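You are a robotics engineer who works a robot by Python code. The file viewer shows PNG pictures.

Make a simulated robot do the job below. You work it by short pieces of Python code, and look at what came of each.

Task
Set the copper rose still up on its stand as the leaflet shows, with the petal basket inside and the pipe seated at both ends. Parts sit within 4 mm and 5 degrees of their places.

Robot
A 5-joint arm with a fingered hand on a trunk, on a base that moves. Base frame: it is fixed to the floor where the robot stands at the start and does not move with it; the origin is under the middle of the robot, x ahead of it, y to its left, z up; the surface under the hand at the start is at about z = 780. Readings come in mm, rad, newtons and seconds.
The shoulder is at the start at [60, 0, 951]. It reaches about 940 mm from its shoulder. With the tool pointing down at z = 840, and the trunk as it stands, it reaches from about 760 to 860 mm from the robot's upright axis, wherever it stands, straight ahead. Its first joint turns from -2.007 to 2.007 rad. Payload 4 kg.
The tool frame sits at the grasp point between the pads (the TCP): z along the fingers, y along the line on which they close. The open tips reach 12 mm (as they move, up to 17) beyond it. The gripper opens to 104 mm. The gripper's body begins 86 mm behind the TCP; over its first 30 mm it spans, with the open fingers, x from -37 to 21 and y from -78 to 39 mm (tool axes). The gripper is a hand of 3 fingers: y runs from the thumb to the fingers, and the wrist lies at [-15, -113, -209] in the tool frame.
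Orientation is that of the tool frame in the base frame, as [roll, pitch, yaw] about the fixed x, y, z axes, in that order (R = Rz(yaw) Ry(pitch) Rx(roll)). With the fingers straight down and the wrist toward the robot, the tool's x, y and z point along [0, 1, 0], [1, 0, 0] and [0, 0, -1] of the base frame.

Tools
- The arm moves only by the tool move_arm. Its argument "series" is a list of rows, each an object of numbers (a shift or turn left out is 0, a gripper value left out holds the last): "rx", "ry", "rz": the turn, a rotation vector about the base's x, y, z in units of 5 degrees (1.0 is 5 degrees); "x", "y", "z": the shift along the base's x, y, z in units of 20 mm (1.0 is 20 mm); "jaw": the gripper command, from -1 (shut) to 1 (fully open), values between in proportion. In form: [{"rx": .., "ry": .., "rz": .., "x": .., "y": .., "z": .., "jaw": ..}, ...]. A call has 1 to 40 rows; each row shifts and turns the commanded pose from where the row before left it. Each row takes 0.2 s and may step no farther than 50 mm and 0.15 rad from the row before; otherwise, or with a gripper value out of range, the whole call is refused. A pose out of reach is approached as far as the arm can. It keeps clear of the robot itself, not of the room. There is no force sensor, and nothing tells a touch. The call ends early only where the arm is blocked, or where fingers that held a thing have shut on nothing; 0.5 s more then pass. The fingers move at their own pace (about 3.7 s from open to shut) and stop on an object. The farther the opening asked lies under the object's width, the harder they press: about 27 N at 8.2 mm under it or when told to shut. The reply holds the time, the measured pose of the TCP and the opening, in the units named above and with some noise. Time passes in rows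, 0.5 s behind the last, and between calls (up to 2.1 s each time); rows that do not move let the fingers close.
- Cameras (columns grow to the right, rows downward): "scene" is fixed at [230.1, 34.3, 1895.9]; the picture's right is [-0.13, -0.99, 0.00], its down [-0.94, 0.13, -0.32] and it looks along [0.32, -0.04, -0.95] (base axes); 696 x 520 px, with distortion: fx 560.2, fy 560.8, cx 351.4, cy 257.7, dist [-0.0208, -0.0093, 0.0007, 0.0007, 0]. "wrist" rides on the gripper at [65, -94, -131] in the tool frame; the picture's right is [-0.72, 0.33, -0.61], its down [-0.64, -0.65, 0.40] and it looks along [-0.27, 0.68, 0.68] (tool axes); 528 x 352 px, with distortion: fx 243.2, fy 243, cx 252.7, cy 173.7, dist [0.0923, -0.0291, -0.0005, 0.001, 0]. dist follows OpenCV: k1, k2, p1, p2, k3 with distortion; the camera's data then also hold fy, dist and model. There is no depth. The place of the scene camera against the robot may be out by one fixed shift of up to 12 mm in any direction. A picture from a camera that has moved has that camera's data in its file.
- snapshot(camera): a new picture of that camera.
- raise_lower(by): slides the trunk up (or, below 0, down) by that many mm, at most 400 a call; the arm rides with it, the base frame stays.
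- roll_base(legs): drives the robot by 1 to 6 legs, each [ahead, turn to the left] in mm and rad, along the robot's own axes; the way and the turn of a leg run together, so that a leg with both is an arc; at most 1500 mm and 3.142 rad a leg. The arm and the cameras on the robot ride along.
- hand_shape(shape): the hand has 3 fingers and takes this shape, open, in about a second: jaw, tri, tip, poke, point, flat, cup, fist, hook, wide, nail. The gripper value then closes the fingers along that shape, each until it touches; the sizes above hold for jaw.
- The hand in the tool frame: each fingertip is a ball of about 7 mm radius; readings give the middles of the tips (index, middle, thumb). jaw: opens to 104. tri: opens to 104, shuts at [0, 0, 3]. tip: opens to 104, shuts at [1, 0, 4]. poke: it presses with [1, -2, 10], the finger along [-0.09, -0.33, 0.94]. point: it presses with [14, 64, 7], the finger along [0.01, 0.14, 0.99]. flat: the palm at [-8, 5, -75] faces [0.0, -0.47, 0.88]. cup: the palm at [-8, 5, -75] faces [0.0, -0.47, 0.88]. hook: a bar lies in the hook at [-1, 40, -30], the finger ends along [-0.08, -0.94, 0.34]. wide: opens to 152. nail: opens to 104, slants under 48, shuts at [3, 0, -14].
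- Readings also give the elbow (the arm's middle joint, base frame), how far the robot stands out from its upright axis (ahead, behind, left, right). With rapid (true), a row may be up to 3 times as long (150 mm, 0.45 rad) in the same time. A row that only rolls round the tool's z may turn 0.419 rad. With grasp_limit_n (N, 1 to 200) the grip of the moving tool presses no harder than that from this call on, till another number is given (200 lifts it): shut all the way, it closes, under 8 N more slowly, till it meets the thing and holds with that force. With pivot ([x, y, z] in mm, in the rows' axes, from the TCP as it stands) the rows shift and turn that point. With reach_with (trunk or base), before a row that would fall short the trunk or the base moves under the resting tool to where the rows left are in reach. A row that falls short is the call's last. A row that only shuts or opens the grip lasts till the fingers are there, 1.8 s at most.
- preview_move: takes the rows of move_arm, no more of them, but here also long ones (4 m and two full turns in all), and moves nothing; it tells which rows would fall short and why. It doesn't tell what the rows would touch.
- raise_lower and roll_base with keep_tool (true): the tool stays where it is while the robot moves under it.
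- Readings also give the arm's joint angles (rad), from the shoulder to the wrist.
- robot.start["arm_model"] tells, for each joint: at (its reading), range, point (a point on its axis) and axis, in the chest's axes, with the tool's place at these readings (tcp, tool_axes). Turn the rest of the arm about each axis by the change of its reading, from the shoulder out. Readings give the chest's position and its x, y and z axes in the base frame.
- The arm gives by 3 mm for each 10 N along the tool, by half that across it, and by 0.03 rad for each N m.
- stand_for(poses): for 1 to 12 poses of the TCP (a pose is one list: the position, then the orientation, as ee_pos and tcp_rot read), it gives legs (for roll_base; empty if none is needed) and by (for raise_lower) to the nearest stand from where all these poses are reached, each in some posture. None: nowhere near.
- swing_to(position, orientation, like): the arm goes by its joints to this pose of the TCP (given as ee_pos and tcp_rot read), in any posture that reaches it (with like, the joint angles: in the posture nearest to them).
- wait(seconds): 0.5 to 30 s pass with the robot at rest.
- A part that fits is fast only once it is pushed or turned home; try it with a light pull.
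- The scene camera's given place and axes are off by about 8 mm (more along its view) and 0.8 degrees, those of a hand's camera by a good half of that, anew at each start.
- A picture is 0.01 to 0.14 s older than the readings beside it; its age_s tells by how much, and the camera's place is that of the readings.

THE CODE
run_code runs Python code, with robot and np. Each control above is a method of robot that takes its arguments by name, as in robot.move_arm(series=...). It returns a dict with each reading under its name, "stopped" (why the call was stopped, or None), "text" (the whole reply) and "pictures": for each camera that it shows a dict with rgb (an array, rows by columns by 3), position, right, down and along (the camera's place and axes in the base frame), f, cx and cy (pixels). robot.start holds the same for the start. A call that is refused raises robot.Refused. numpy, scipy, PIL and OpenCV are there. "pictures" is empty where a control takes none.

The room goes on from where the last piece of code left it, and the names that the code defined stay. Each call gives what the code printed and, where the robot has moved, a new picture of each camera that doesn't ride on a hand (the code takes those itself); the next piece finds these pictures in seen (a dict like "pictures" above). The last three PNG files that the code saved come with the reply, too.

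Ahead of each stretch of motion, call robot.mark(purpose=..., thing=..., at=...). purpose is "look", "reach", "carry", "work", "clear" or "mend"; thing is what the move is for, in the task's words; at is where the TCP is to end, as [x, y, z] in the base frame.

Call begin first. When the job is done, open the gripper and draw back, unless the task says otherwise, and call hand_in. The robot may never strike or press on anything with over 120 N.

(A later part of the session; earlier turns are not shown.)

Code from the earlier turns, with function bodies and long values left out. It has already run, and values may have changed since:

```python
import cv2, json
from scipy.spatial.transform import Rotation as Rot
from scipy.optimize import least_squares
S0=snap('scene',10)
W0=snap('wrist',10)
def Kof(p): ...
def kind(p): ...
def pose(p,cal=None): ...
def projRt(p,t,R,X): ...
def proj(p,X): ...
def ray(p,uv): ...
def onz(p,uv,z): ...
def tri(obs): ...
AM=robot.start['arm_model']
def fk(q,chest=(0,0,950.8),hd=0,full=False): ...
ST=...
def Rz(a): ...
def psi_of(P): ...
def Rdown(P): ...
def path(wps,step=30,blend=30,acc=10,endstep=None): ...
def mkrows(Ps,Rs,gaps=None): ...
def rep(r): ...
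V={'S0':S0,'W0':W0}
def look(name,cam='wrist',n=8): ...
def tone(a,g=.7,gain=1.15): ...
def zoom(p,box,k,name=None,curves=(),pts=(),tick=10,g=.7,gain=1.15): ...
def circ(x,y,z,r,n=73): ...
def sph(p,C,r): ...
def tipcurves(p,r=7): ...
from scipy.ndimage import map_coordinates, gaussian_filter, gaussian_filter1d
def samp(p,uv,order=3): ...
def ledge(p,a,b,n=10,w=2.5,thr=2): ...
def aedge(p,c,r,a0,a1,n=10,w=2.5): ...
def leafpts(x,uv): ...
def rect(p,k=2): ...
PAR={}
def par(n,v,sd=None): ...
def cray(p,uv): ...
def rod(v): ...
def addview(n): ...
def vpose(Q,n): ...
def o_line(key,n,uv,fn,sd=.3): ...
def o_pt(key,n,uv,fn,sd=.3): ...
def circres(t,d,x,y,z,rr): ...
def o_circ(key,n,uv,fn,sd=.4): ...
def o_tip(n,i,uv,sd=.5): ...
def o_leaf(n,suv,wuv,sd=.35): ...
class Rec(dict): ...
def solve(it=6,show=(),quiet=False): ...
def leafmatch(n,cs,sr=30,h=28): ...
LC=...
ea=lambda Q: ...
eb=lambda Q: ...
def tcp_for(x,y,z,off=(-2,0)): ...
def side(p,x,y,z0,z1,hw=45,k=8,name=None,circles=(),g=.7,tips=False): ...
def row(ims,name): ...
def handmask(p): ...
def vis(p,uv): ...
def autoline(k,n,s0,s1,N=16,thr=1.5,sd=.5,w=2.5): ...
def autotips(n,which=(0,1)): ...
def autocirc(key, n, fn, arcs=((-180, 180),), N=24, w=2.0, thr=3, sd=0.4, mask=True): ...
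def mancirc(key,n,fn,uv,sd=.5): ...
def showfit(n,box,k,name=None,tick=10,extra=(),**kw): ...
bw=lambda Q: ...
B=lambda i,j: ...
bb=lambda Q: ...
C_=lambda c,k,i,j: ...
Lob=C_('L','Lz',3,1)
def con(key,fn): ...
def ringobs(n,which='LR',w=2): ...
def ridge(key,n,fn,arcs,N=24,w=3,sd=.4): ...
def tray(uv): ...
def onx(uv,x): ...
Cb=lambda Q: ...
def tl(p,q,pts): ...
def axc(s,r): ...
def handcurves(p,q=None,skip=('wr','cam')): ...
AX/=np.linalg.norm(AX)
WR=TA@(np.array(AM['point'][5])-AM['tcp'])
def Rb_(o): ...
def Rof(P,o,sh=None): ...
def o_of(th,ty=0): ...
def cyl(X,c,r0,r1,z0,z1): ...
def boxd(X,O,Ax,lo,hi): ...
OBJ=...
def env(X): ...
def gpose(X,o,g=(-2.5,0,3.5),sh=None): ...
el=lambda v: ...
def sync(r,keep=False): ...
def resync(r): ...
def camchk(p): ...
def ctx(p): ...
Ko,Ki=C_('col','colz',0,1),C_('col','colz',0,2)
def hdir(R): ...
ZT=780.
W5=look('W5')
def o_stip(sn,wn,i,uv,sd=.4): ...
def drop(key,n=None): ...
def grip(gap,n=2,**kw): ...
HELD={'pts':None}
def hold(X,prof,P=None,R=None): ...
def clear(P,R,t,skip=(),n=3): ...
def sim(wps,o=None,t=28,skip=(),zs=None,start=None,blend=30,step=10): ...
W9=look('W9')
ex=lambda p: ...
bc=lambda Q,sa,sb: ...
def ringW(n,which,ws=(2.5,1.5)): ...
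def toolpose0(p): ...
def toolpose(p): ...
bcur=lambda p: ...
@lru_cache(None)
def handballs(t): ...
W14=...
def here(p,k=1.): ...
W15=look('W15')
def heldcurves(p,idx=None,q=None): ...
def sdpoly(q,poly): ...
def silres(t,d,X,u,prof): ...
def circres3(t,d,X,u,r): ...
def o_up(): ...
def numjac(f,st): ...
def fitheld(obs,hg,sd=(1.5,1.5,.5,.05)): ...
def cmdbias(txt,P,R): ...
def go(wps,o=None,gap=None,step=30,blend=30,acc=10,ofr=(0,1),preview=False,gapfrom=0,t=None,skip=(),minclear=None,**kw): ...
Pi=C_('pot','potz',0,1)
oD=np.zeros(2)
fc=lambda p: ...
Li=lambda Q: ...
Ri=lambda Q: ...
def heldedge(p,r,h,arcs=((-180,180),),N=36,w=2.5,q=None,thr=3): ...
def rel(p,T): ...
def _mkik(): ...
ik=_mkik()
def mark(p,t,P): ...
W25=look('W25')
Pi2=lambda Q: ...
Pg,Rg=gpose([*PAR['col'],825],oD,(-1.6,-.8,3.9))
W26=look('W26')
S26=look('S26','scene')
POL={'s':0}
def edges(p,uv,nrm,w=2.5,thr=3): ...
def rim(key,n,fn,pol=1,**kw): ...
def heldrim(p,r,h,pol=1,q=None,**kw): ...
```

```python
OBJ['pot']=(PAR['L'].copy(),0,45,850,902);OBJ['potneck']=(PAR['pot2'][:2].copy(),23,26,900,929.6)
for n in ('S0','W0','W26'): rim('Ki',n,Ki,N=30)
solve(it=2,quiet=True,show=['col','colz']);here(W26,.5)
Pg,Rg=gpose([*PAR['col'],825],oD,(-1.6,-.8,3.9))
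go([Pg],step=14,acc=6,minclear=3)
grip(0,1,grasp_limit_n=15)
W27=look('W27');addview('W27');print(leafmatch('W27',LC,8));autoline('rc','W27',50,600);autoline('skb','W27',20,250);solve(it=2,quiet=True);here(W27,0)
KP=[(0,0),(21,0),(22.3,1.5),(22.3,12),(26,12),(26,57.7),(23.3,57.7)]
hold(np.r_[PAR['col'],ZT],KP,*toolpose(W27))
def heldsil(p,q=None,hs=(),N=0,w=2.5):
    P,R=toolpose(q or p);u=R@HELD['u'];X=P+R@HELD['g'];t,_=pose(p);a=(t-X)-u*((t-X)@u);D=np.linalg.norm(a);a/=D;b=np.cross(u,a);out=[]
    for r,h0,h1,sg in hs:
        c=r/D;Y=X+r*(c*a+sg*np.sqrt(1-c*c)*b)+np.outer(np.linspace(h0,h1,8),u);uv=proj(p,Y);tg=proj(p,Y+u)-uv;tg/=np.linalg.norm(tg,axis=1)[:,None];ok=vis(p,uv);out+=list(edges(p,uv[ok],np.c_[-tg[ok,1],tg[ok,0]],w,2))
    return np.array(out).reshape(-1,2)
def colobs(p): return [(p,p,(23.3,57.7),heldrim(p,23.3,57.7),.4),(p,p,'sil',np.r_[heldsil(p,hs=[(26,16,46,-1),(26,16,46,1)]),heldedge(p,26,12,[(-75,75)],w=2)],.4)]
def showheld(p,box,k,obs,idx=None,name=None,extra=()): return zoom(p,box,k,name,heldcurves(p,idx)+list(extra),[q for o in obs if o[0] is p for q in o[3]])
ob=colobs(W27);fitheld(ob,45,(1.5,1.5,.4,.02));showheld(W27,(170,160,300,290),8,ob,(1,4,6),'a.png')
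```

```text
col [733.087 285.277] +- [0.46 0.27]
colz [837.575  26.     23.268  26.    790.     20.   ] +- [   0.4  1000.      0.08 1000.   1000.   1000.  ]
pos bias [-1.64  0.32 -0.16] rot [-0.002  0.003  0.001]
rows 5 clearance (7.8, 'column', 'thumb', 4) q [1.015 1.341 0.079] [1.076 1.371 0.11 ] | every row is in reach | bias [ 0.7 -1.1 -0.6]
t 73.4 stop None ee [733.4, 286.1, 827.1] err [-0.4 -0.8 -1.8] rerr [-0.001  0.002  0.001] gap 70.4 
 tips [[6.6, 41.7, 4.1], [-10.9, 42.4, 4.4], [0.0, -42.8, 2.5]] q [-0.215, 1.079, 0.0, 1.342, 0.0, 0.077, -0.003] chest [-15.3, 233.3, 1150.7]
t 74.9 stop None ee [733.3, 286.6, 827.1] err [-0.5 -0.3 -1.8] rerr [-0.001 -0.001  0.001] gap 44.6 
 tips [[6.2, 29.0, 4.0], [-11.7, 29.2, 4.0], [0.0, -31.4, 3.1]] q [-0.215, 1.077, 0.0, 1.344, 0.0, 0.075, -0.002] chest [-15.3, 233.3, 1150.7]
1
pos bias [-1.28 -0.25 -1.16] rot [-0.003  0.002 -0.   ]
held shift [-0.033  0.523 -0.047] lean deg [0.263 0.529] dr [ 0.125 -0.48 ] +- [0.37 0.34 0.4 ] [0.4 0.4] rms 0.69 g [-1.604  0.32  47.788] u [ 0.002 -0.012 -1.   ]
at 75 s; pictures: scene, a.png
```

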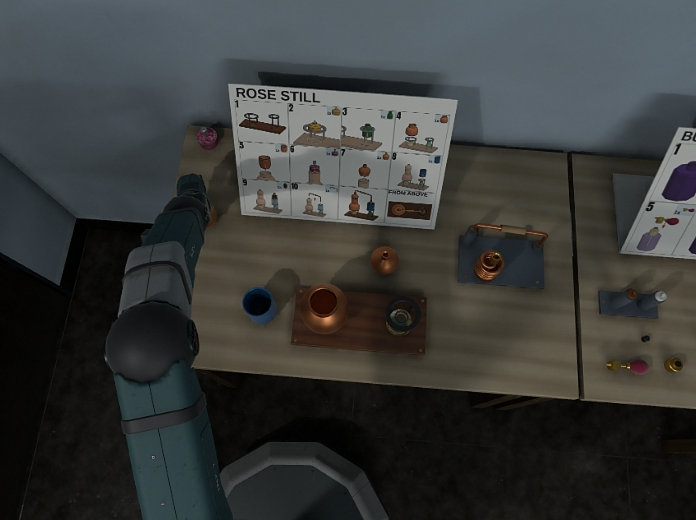

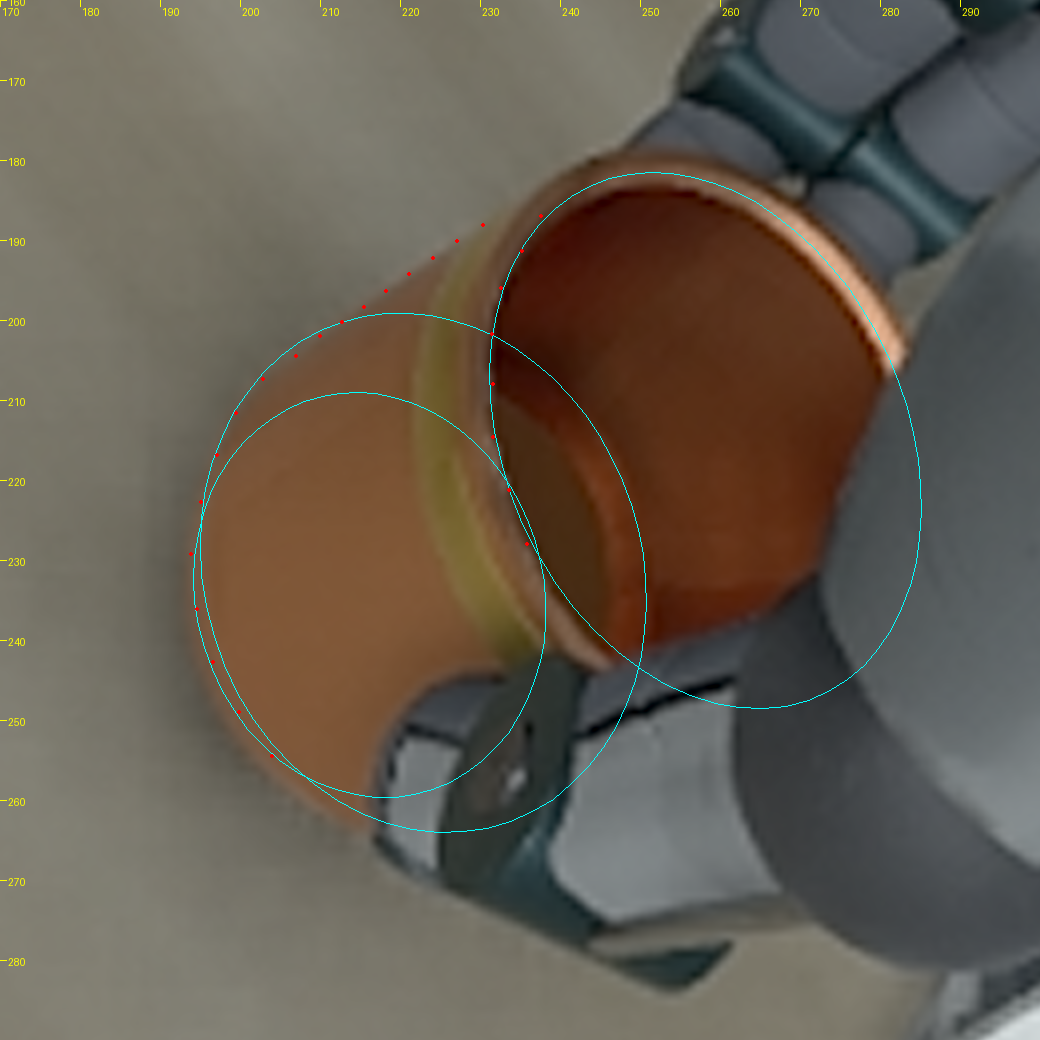

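```python
MASK={'thumb':False}
def thumbmask(p):
    if kind(p)=='scene': return np.zeros((520,696),np.uint8)
    m=np.zeros((352,528),np.uint8)
    cv2.fillPoly(m,[np.int32([[528,120],[335,98],[350,150],[320,160],[296,177],[279,201],[269,229],[256,245],[262,290],[300,290],[378,235],[420,305],[480,352],[528,352]])],1)
    P,R=toolpose(p);c=proj(p,P+R@np.array(p['rd']['fingertips'][2]))[0];cv2.line(m,tuple(int(v) for v in c),(290,250),1,36);return m
def vis(p,uv):
    h,w=p['rgb'].shape[:2];ok=(uv[:,0]>3)&(uv[:,0]<w-4)&(uv[:,1]>3)&(uv[:,1]<h-4)
    m=thumbmask(p) if MASK['thumb'] else handmask(p);i=np.clip(np.nan_to_num(uv).round(),0,[w-1,h-1]).astype(int);return ok&(m[i[:,1],i[:,0]]==0)
def front(f,*a,**k):
    MASK['thumb']=True
    try: return f(*a,**k)
    finally: MASK['thumb']=False
import copy
hold(np.r_[PAR['col'],ZT],KP,*toolpose(W27));H0=copy.deepcopy(HELD)
def refit(p,obf,hg,sd,H=None):
    for _ in range(2):
        ob=front(obf,p);HELD.update(copy.deepcopy(H or H0));fitheld(ob,hg,sd)
    return ob
ob=refit(W27,colobs,45,(1.5,1.5,.4,.012));i1=showheld(W27,(180,170,295,280),7,ob,(1,4,6))
del OBJ['column']
Pk,_=gpose(PAR['pot2'],oD,HELD['g']);mark('carry','copper column',Pk-[0,0,12])
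go([ST['P']+[0,0,90],[600,190,1010],Pk+[0,0,38],Pk+[0,0,10]],blend=[50,70,25],step=35,acc=8,skip=['table'],minclear=5)
W28=look('W28');addview('W28');print(leafmatch('W28',LC,8))
Pn2=lambda Q:(*Q['pot2'][:2],Q['pot2'][2]-18,26)
rim('Pi2','W28',Pi2,arcs=[(-70,60)],N=48);autocirc('Pn2','W28',Pn2,[(-70,70)],N=36,sd=.6);autocirc('Pn2','W25',Pn2,[(-70,50)],N=36,sd=.6);solve(it=3,quiet=True,show=['pot2']);here(W28,0)
ob=front(lambda p:[(p,p,(23.3,57.7),heldrim(p,23.3,57.7),.4)],W28)
d=rel(W28,PAR['pot2'])
row([i1,showfit('W28',(160,170,295,290),7,extra=heldcurves(W28,(1,4,6)))],'a.png')
```

```text
held shift [ 0.135  0.938 -0.381] lean deg [0.775 0.854] dr [-0.701 -0.447] +- [0.38 0.46 0.59] [0.4 0.4] rms 0.91 g [-1.837  0.161 48.116] u [ 0.011 -0.017 -1.   ]
held shift [-0.065  1.103 -0.351] lean deg [0.669 0.758] dr [-0.532 -0.264] +- [0.35 0.42 0.55] [0.4 0.3] rms 0.78 g [-1.955 -0.08  48.089] u [ 0.009 -0.016 -1.   ]
rows 18 clearance (9.8, 'potneck', 'held', 17) q [ 0.2    1.345 -0.053] [1.066 2.298 0.173] | every row is in reach | bias [ 0.3 -0.3 -0.6]
t 78.9 stop None ee [476.8, 54.3, 986.1] err [ 2.2  0.8 -1.6] rerr [-0.002 -0.003  0.003] gap 44.6 
 tips [[6.2, 29.0, 4.0], [-11.7, 29.2, 4.0], [0.0, -31.4, 3.1]] q [0.26, 0.257, 0.0, 2.297, 0.0, -0.059, 0.002] chest [-15.3, 233.1, 1150.7]
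21
pot2 [474.098  51.52  928.746] +- [0.3  0.32 0.55]
pos bias [ 1.15  0.6  -0.08] rot [ 0.001 -0.001  0.001]
held - target [ 0.85  0.85 10.75] up [-0.012  0.014  1.   ]
at 79 s; pictures: scene, a.png
```

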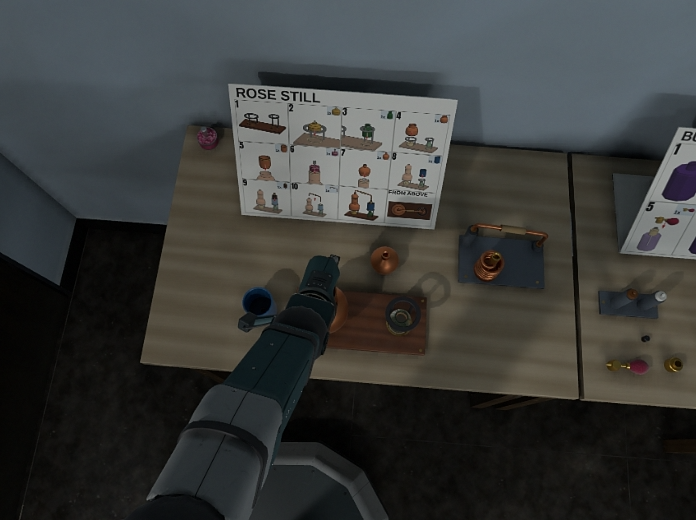

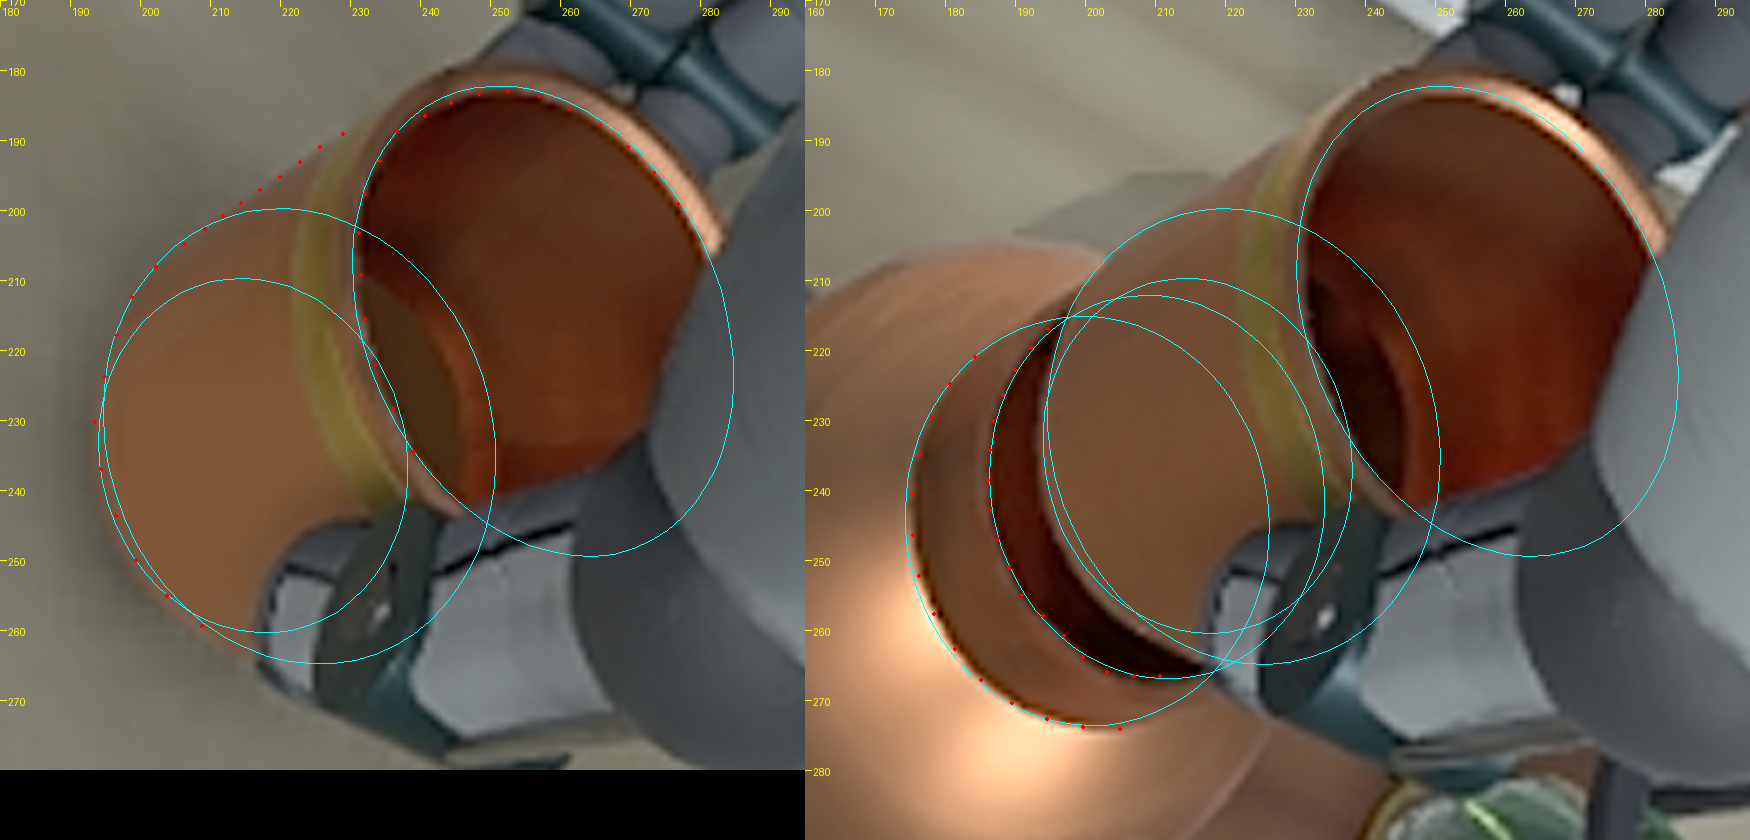

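```python
drop('Pn2');solve(it=2,quiet=True,show=['pot2'])
HELD['g']=np.array([-1.7,-.6,48.]);HELD['u']=np.array([.002,-.005,-1.])
d=rel(W28,PAR['pot2'])
go([ST['P']-[d[0],d[1],4],ST['P']-[d[0],d[1],d[2]+5]],step=4,acc=3,blend=2)
W29=look('W29');addview('W29');print(leafmatch('W29',LC,8));autocirc('Lob','W29',Lob,[(-30,30)],N=60,w=1.5);solve(it=3,quiet=True);here(W29,0);rel(W29,PAR['pot2'])
zoom(W29,(160,170,295,290),8,'a.png',heldcurves(W29,(4,6))+[proj(W29,circ(*f(PAR))) for f in (Pi2,Pn2)])
```

```text
pot2 [473.916  51.871 929.211] +- [0.31 0.34 0.58]
held - target [ 0.68  0.84 10.38] up [-0.005  0.003  1.   ]
rows 5 clearance (-0.4, 'potneck', 'held', 3) q [ 0.255  2.299 -0.099] [ 0.291  2.304 -0.058] | every row is in reach | bias [ 0.3  0.2 -0.2]
t 80.3 stop None ee [476.3, 50.3, 971.7] err [ 2.4 -2.4 -0.6] rerr [-0.003 -0.003  0.003] gap 44.1 
 tips [[7.4, 28.2, 3.8], [-11.7, 29.2, 4.0], [1.0, -31.7, 3.2]] q [0.265, 0.297, 0.0, 2.299, 0.0, -0.103, -0.003] chest [-15.1, 233.1, 1150.7]
17
pos bias [1.19 0.16 0.56] rot [-0.002 -0.    -0.001]
held - target [-0.08 -0.51 -4.3 ] up [-0.004  0.006  1.   ]
at 80 s; pictures: scene, a.png
```

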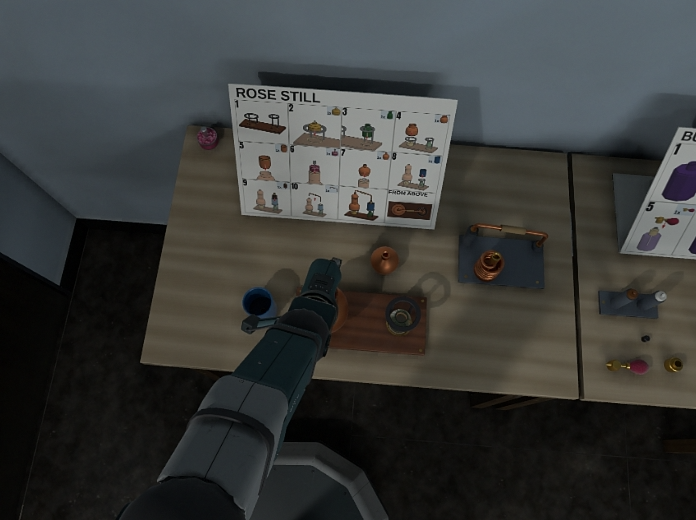

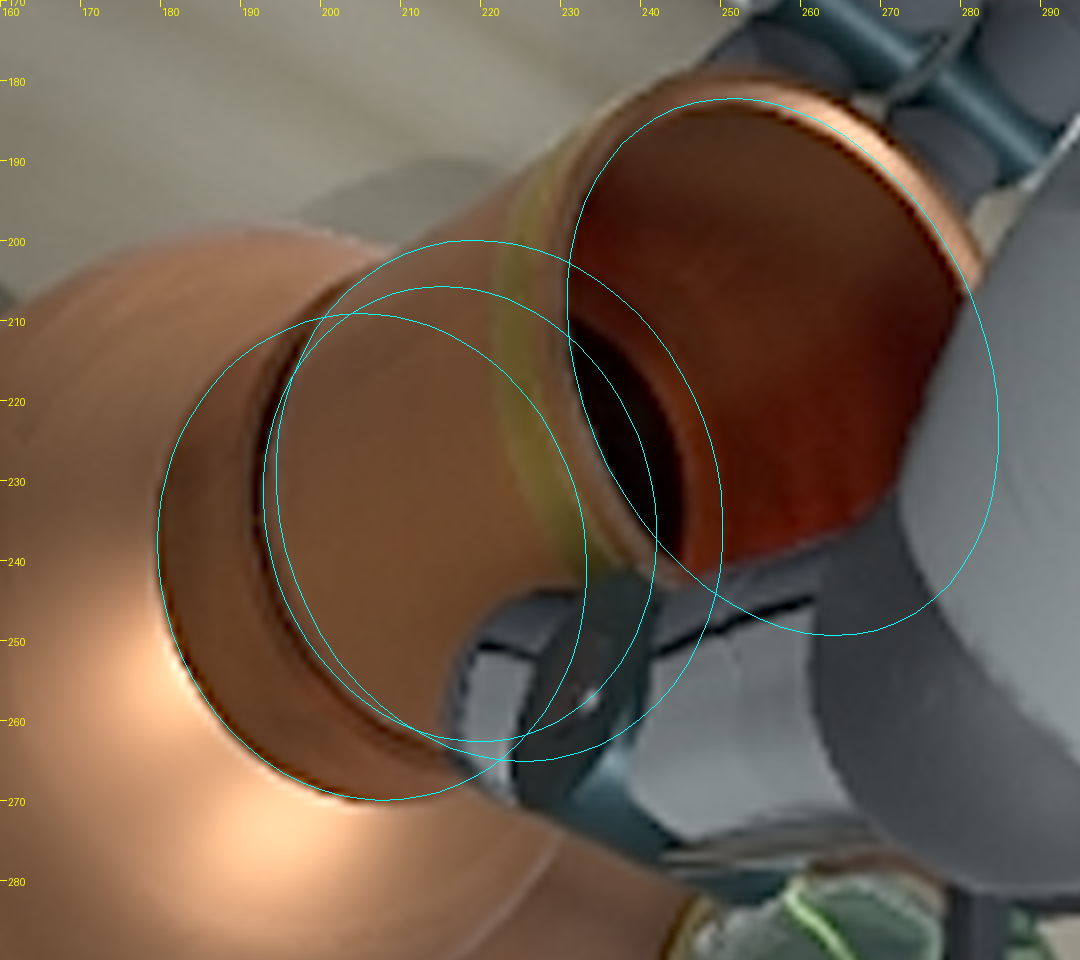

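```python
go([ST['P']+.6*ST['R'][:,0]-[0,0,10]],step=4,acc=3)
W30=look('W30');addview('W30');print(leafmatch('W30',LC,8));solve(it=2,quiet=True);here(W30,0);rel(W30,PAR['pot2'])
zoom(W30,(160,170,295,290),8,'a.png',heldcurves(W30,(4,6))+[proj(W30,circ(*f(PAR))) for f in (Pn2,)])
X,e=tri([(S0,(203.2,128.3)),(W5,(248.3,99.5)),(W0,(157.8,23.3)),(W9,(26.5,260)),(W14,(15.5,146.5))]);print(X,e)
par('bas',X[:2])
row([side(p,*PAR['bas'],765,850,26,8) for p in (W9,W14,W15,W26)],'b.png')
```

```text
rows 4 clearance (-1.5, 'potneck', 'held', 2) q [ 0.294  2.305 -0.129] [ 0.318  2.307 -0.103] | every row is in reach | bias [ 0.4 -0.1 -0.3]
t 81.2 stop None ee [475.0, 51.5, 964.4] err [ 0.8 -1.7  2.1] rerr [-0.003 -0.003  0.001] gap 44.1 
 tips [[7.4, 28.2, 3.8], [-11.7, 29.2, 4.0], [1.0, -31.7, 3.2]] q [0.265, 0.314, 0.0, 2.304, 0.0, -0.127, -0.003] chest [-15.6, 233.3, 1150.8]
17
pos bias [ 1.06 -1.09  3.07] rot [-0.002 -0.003  0.   ]
held - target [  0.14  -1.24 -11.8 ] up [-0.007  0.006  1.   ]
[920.065 267.959 834.696] [array([0.1, 0.5]), array([0.2, 0.5]), array([1.5, 0.6]), array([-0.9,  0.1]), array([-1.5,  0.5])]
at 81 s; pictures: scene, a.png, b.png
```

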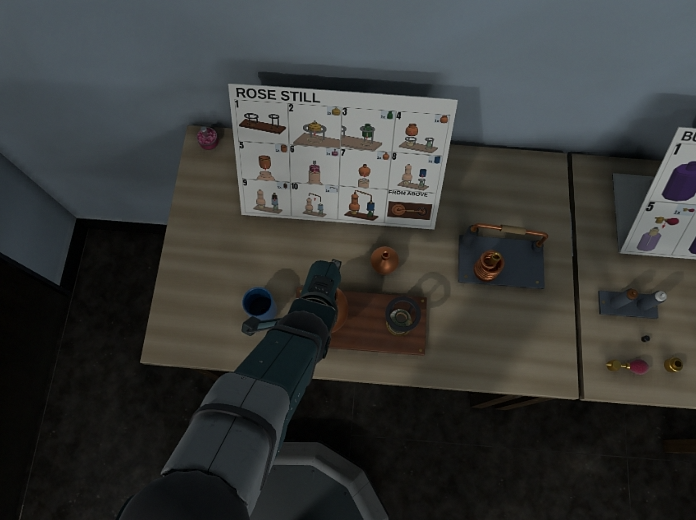

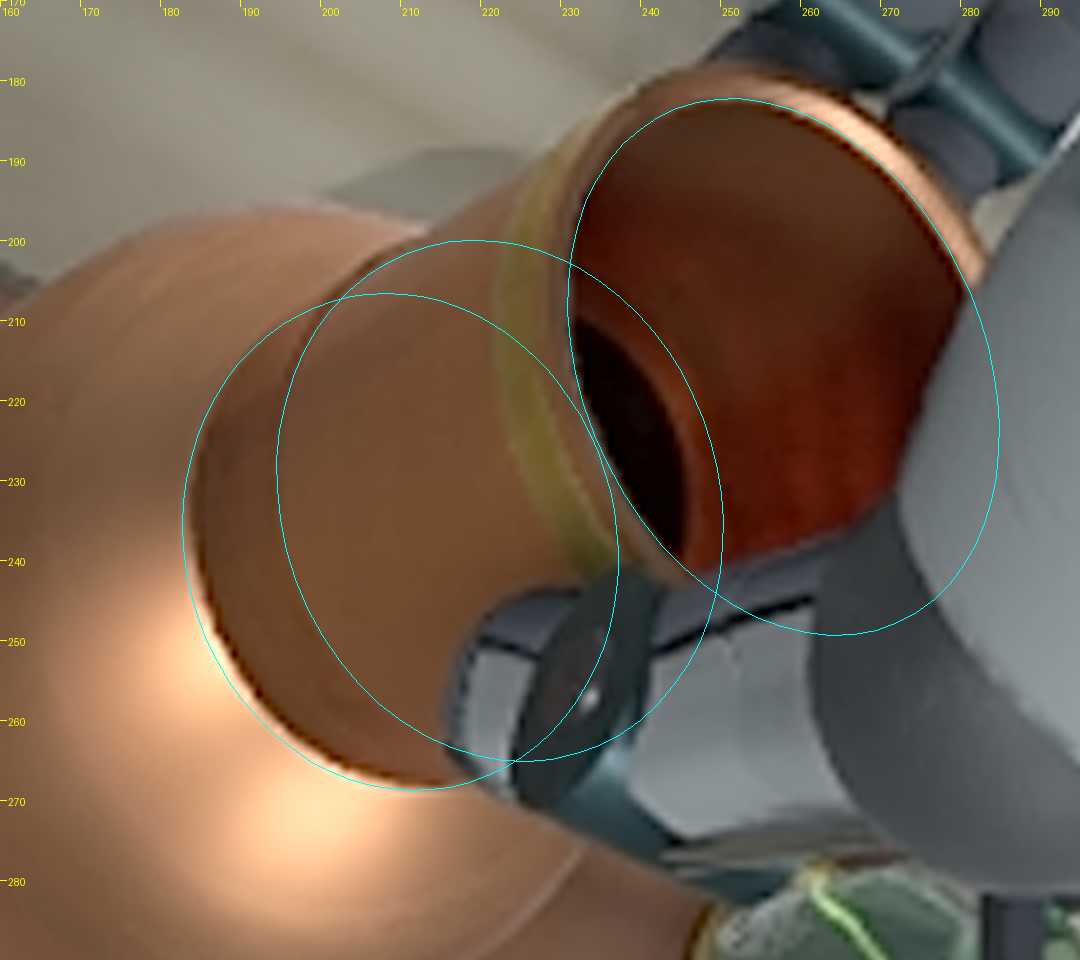

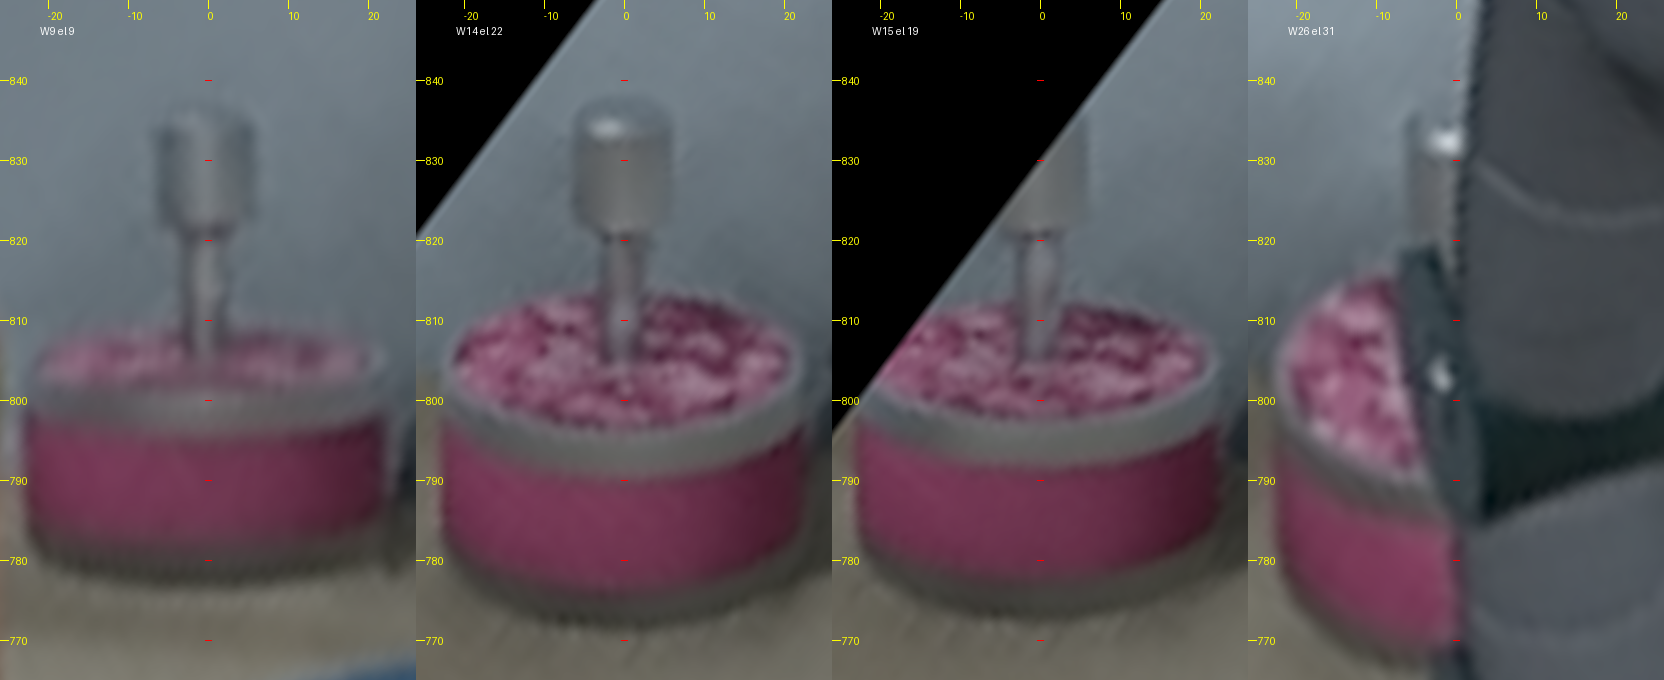

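```python
HELD['pts']=None;OBJ['column']=(PAR['pot2'][:2].copy(),23,26,929,975);OBJ['basket']=(PAR['bas'].copy(),0,22.5,780,805);OBJ['knob']=(PAR['bas'].copy(),0,6.2,805,838)
mark('clear','copper column',ST['P']+[0,0,42])
grip(66,1)
go([ST['P']+[0,0,42]],step=22,acc=9,minclear=3)
W31=look('W31');addview('W31');print(leafmatch('W31',LC,8))
par('col2',[*PAR['pot2'][:2],975]);Ki2=lambda Q:(*Q['col2'],Q['colz'][2]);rim('Ki2','W31',Ki2,N=36,w=3)
mark('reach','petal basket',[*PAR['bas'],833])
r=robot.roll_base(legs=[[100,0]]);resync(r)
W32=look('W32');addview('W32');S32=look('S32','scene');addview('S32');print(leafmatch('W32',LC,8));solve(it=3,quiet=True,show=['col2'])
def cmdsync(p):
    ST['P'],R=toolpose(p);ST['o']=least_squares(lambda o:Rb_(o)[2]-R[2],ST['o']).x;ST['R']=R
    b=cmdbias(robot.preview_move(series=[{'z':0.}])['text'],ST['P'],R);print('cmd bias',b,'o',ST['o'],'misfit',Rot.from_matrix(Rof(ST['P'],ST['o'])@R.T).as_rotvec());ST['P']=ST['P']+.6*b
cmdsync(W32)
gK=(-2.0,-1.5,3.6);Pg,Rg=gpose([*PAR['bas'],829],oD,gK)
wp=[[760,260,985],Pg+[-10,0,70],Pg+[0,0,28]]
go(wp,oD,gap=32,blend=[80,35],step=35,preview=True)
showfit('W31',(130,170,290,320),7,'a.png')
```

```text
t 82.3 stop None ee [473.8, 52.4, 962.9] err [-0.4 -0.8  0.6] rerr [-0.003 -0.003  0.001] gap 66.8 
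 tips [[6.4, 40.3, 4.0], [-11.9, 40.0, 4.0], [0.8, -40.4, 3.6]] q [0.265, 0.318, 0.0, 2.304, 0.0, -0.129, -0.003] chest [-15.3, 233.2, 1150.7]
rows 5 clearance (7.3, 'column', 'idx', 0) q [ 0.208  2.29  -0.119] [ 0.308  2.306 -0.003] | every row is in reach | bias [ 0.3 -0.8 -0.1]
t 83.8 stop None ee [473.5, 53.3, 1002.5] err [-0.7  0.1 -1.8] rerr [-0.003 -0.003  0.001] gap 67.4 
 tips [[6.4, 40.3, 4.0], [-11.9, 40.0, 4.0], [0.8, -40.4, 3.6]] q [0.264, 0.211, 0.0, 2.292, 0.0, -0.01, -0.002] chest [-15.3, 233.2, 1150.7]
24
t 85.2 stop None ee [573.5, 39.7, 1002.7] err [ 99.3 -13.5  -1.6] rerr [-0.003 -0.001  0.003] gap 67.4 
 tips [[6.4, 40.3, 4.0], [-11.9, 40.0, 4.0], [0.8, -40.4, 3.6]] q [0.264, 0.211, 0.0, 2.292, 0.0, -0.012, -0.002] chest [83.1, 217.7, 1150.4]
sh [142.476 209.054] hd -0.14459810724664557 [81.8, 221.6, -0.147]
o [-0.002 -0.003] yaw misfit [0.    0.    0.002]
22
col2 [472.896  52.119 975.616] +- [0.54 0.62 0.95]
cmd bias [-1.208 -0.186  0.246] o [-0.001 -0.002] misfit [0.    0.    0.002]
rows 18 clearance (-10.4, 'wall', 'mid', 17) q [ 0.214  0.756 -0.007] [1.305 2.288 0.435] | every row is in reach | bias [-0.5  0.1  0.3]
at 85 s; pictures: scene, a.png
```

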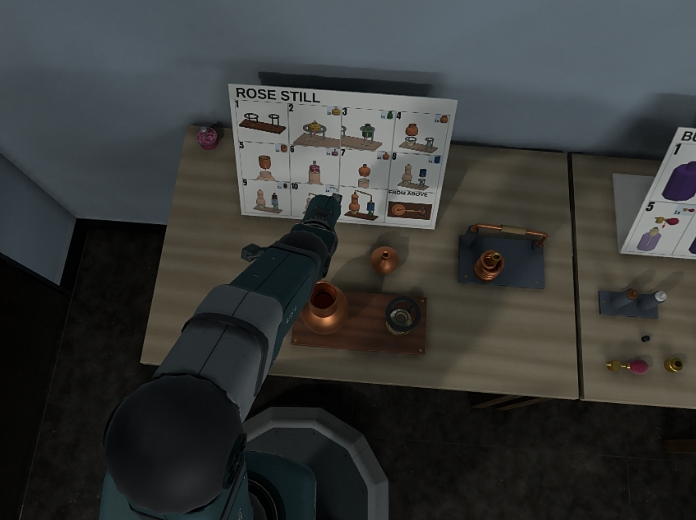

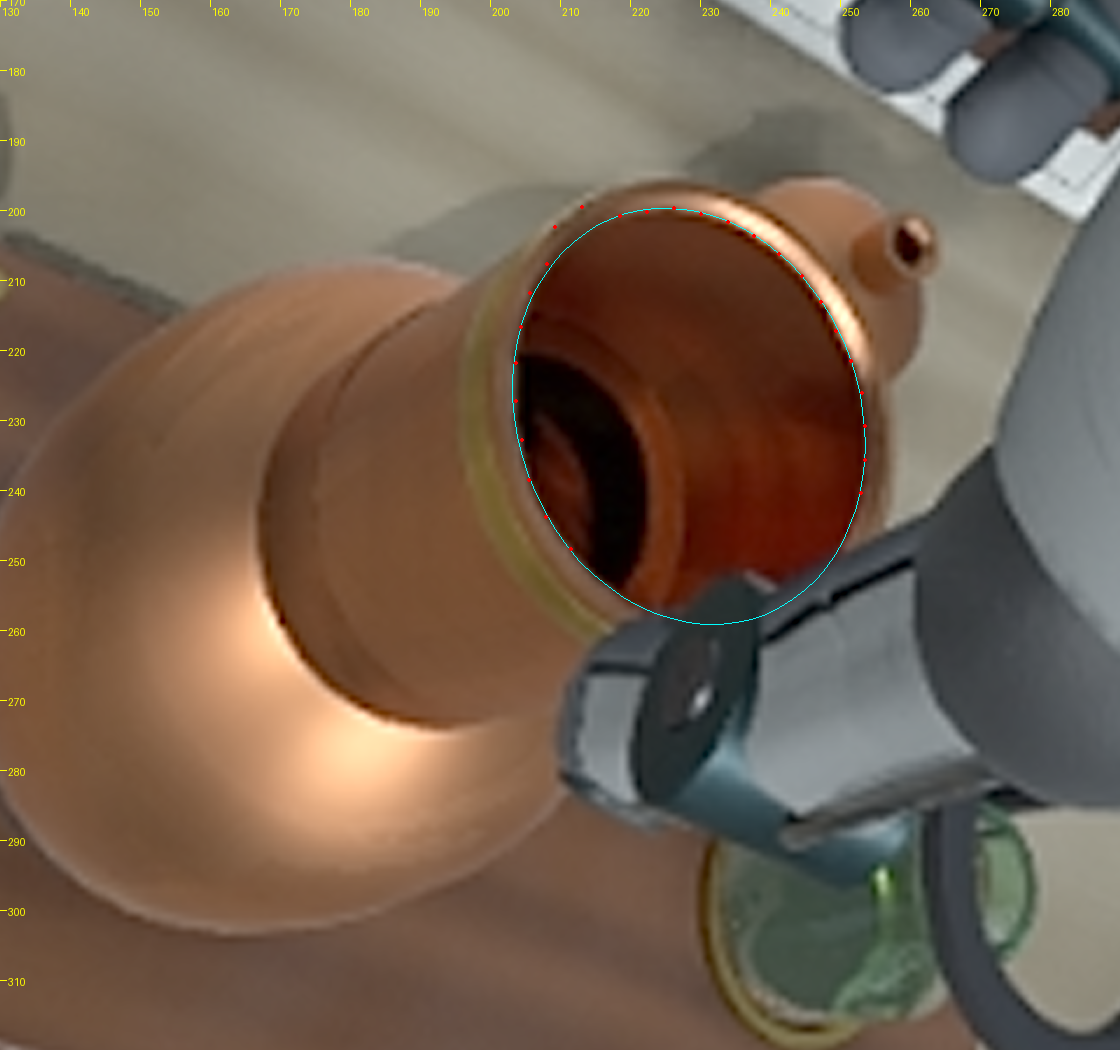

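```python
rim('Ki2','S32',Ki2,arcs=[(-100,200)]);solve(it=2,quiet=True,show=['col2','room','tab'])
a_=ea(PAR);print('wall',PAR['room']@a_,'table back',PAR['tab'][:3]@a_+PAR['tab'][4],'basket',PAR['bas']@a_[:2])
for th,ty in [(0,0),(0,5),(-10,0),(-15,0),(-15,3),(-20,0),(-20,3),(-25,0)]:
    o=o_of(th,ty);Pg,Rg=gpose([*PAR['bas'],829],o,gK);print(th,ty,o,clear(Pg,Rg,21,['knob'],3),ik(Pg,Rg),[(Rg@np.array(t))[2].round(1) for t in [(6,10,4),(-11,10,4),(0,-13,3)]])
side(W31,*PAR['col2'][:2],880,1010,35,8,'a.png',[(975,23.2),(933,23),(933,19),(929,23),(929,19)],g=.5)
zoom(W31,(195,195,260,265),14,'b.png',[proj(W31,circ(*PAR['col2'][:2],z,r)) for z,r in [(935,23),(931,23)]],g=.5)
```

```text
col2 [473.335  51.334 974.563] +- [0.34 0.35 0.62]
room [1106.645  890.296   84.321] +- [2.62 2.43 4.52]
tab [433.987 433.96  781.074  -0.216 551.778] +- [1.01 0.56 1.   0.   1.35]
wall 890.037113135574 table back 882.6338342308205 basket 841.2216164434107
0 0 [-0.  0.] [(-5.1, 'wall', 'mid'), (16.8, 'basket', 'idx'), (33.0, 'leaf', 'wr')] [1.368 0.712 0.415] [np.float64(-4.0), np.float64(-4.0), np.float64(-3.0)]
0 5 [-0.087 -0.   ] [(-1.6, 'wall', 'mid'), (15.1, 'basket', 'thumb'), (31.4, 'leaf', 'wr')] [1.306 0.874 0.229] [np.float64(-3.1), np.float64(-3.1), np.float64(-4.1)]
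-10 0 [-0.02  -0.285] [(1.0, 'wall', 'mid'), (15.5, 'basket', 'idx'), (39.3, 'table', 'idx')] [1.357 0.738 0.381] [np.float64(-5.0), np.float64(-2.0), np.float64(-3.0)]
-15 0 [-0.044 -0.419] [(5.8, 'wall', 'mid'), (14.8, 'basket', 'idx'), (38.7, 'table', 'idx')] [1.337 0.787 0.327] [np.float64(-5.4), np.float64(-1.0), np.float64(-2.9)]
-15 3 [-0.094 -0.394] [(7.0, 'wall', 'mid'), (15.3, 'basket', 'thumb'), (39.2, 'table', 'thumb')] [1.306 0.872 0.225] [np.float64(-4.9), np.float64(-0.5), np.float64(-3.6)]
-20 0 [-0.076 -0.544] [(11.3, 'wall', 'mid'), (14.1, 'basket', 'idx'), (38.0, 'table', 'idx')] [1.314 0.849 0.256] [np.float64(-5.8), np.float64(0.0), np.float64(-2.8)]
-20 3 [-0.124 -0.513] [(12.1, 'wall', 'mid'), (15.1, 'basket', 'thumb'), (39.0, 'table', 'thumb')] [1.289 0.92  0.162] [np.float64(-5.3), np.float64(0.5), np.float64(-3.5)]
-25 0 [-0.116 -0.659] [(13.5, 'basket', 'idx'), (17.2, 'wall', 'mid'), (37.4, 'table', 'idx')] [1.291 0.916 0.173] [np.float64(-6.2), np.float64(1.0), np.float64(-2.7)]
at 85 s; pictures: a.png, b.png
```

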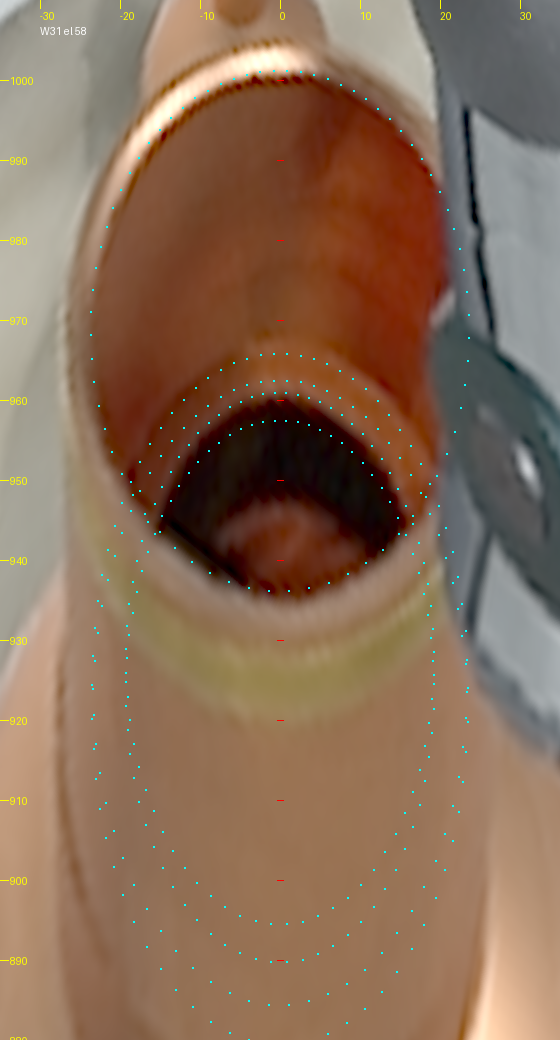

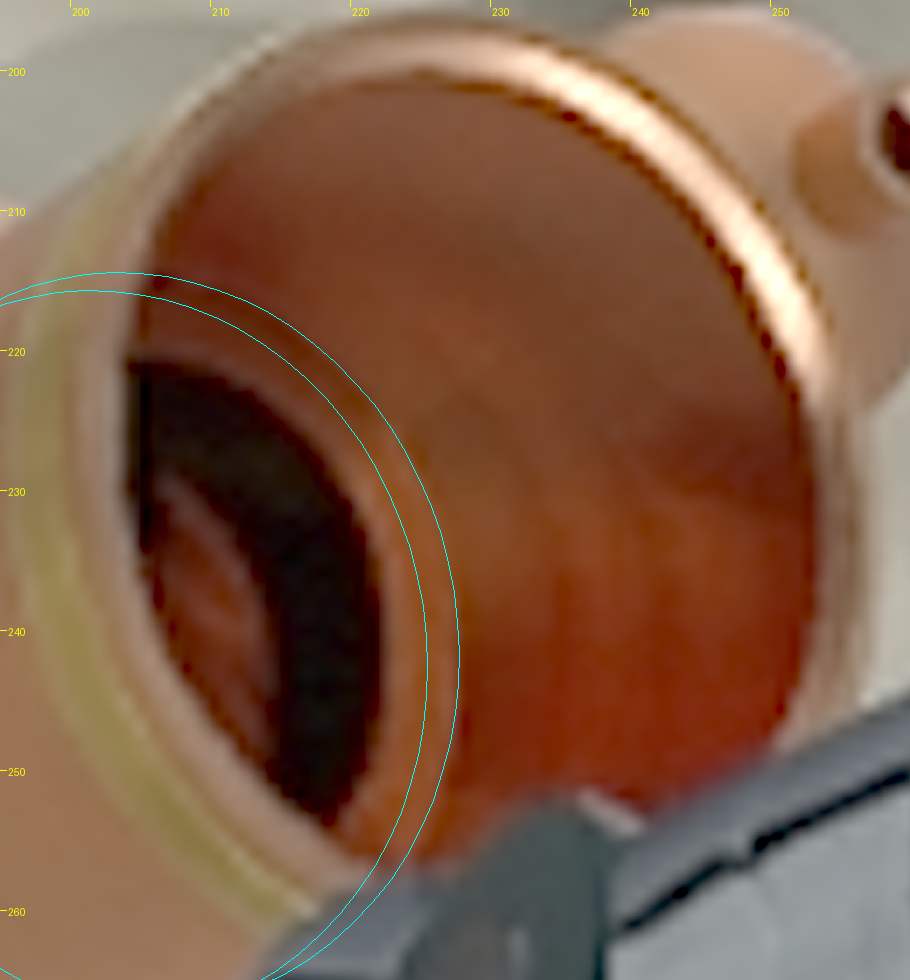

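```python
oK=o_of(-22,0);Pg,Rg=gpose([*PAR['bas'],829],oK,gK)
wp=[[750,265,985],Pg+[-14,3,70],Pg+[0,0,26]]
go(wp,oK,gap=28,blend=[80,35],step=33,t=22,ofr=(0,.8),minclear=5)
W33=look('W33');addview('W33');S33=look('S33','scene');addview('S33');print(autoline('rc','W33',50,900),autoline('skb','W33',20,250))
BP=[(0,0),(22.3,0),(22.3,25),(3,25),(3,42.5),(6.2,42.5),(6.2,55),(3,58)]
kc=lambda p:[proj(p,circ(*PAR['bas'],ZT+h,r)) for r,h in [BP[i] for i in (1,2,5,6)]]
zoom(W33,(0,0,528,352),3,'w.png',ctx(W33),tick=50);row([zoom(W33,(170,170,285,290),7,None,c) for c in ((),kc(W33)+tipcurves(W33))],'a.png')
```

```text
rows 19 clearance (13.3, 'wall', 'mid', 18) q [ 0.213  0.912 -0.009] [1.247 2.289 0.245] | every row is in reach | bias [-0.5 -0.3 -0.3]
t 89.4 stop None ee [917.6, 273.5, 855.7] err [-2.1  2.  -1.9] rerr [ 0.002 -0.001 -0.002] gap 27.1 
 tips [[6.4, 21.4, 3.8], [-10.6, 21.2, 3.8], [-0.2, -22.0, 3.0]] q [-0.236, 1.25, 0.0, 0.911, 0.0, 0.243, -0.592] chest [82.5, 217.9, 1150.2]
0 0
at 89 s; pictures: scene, w.png, a.png
```

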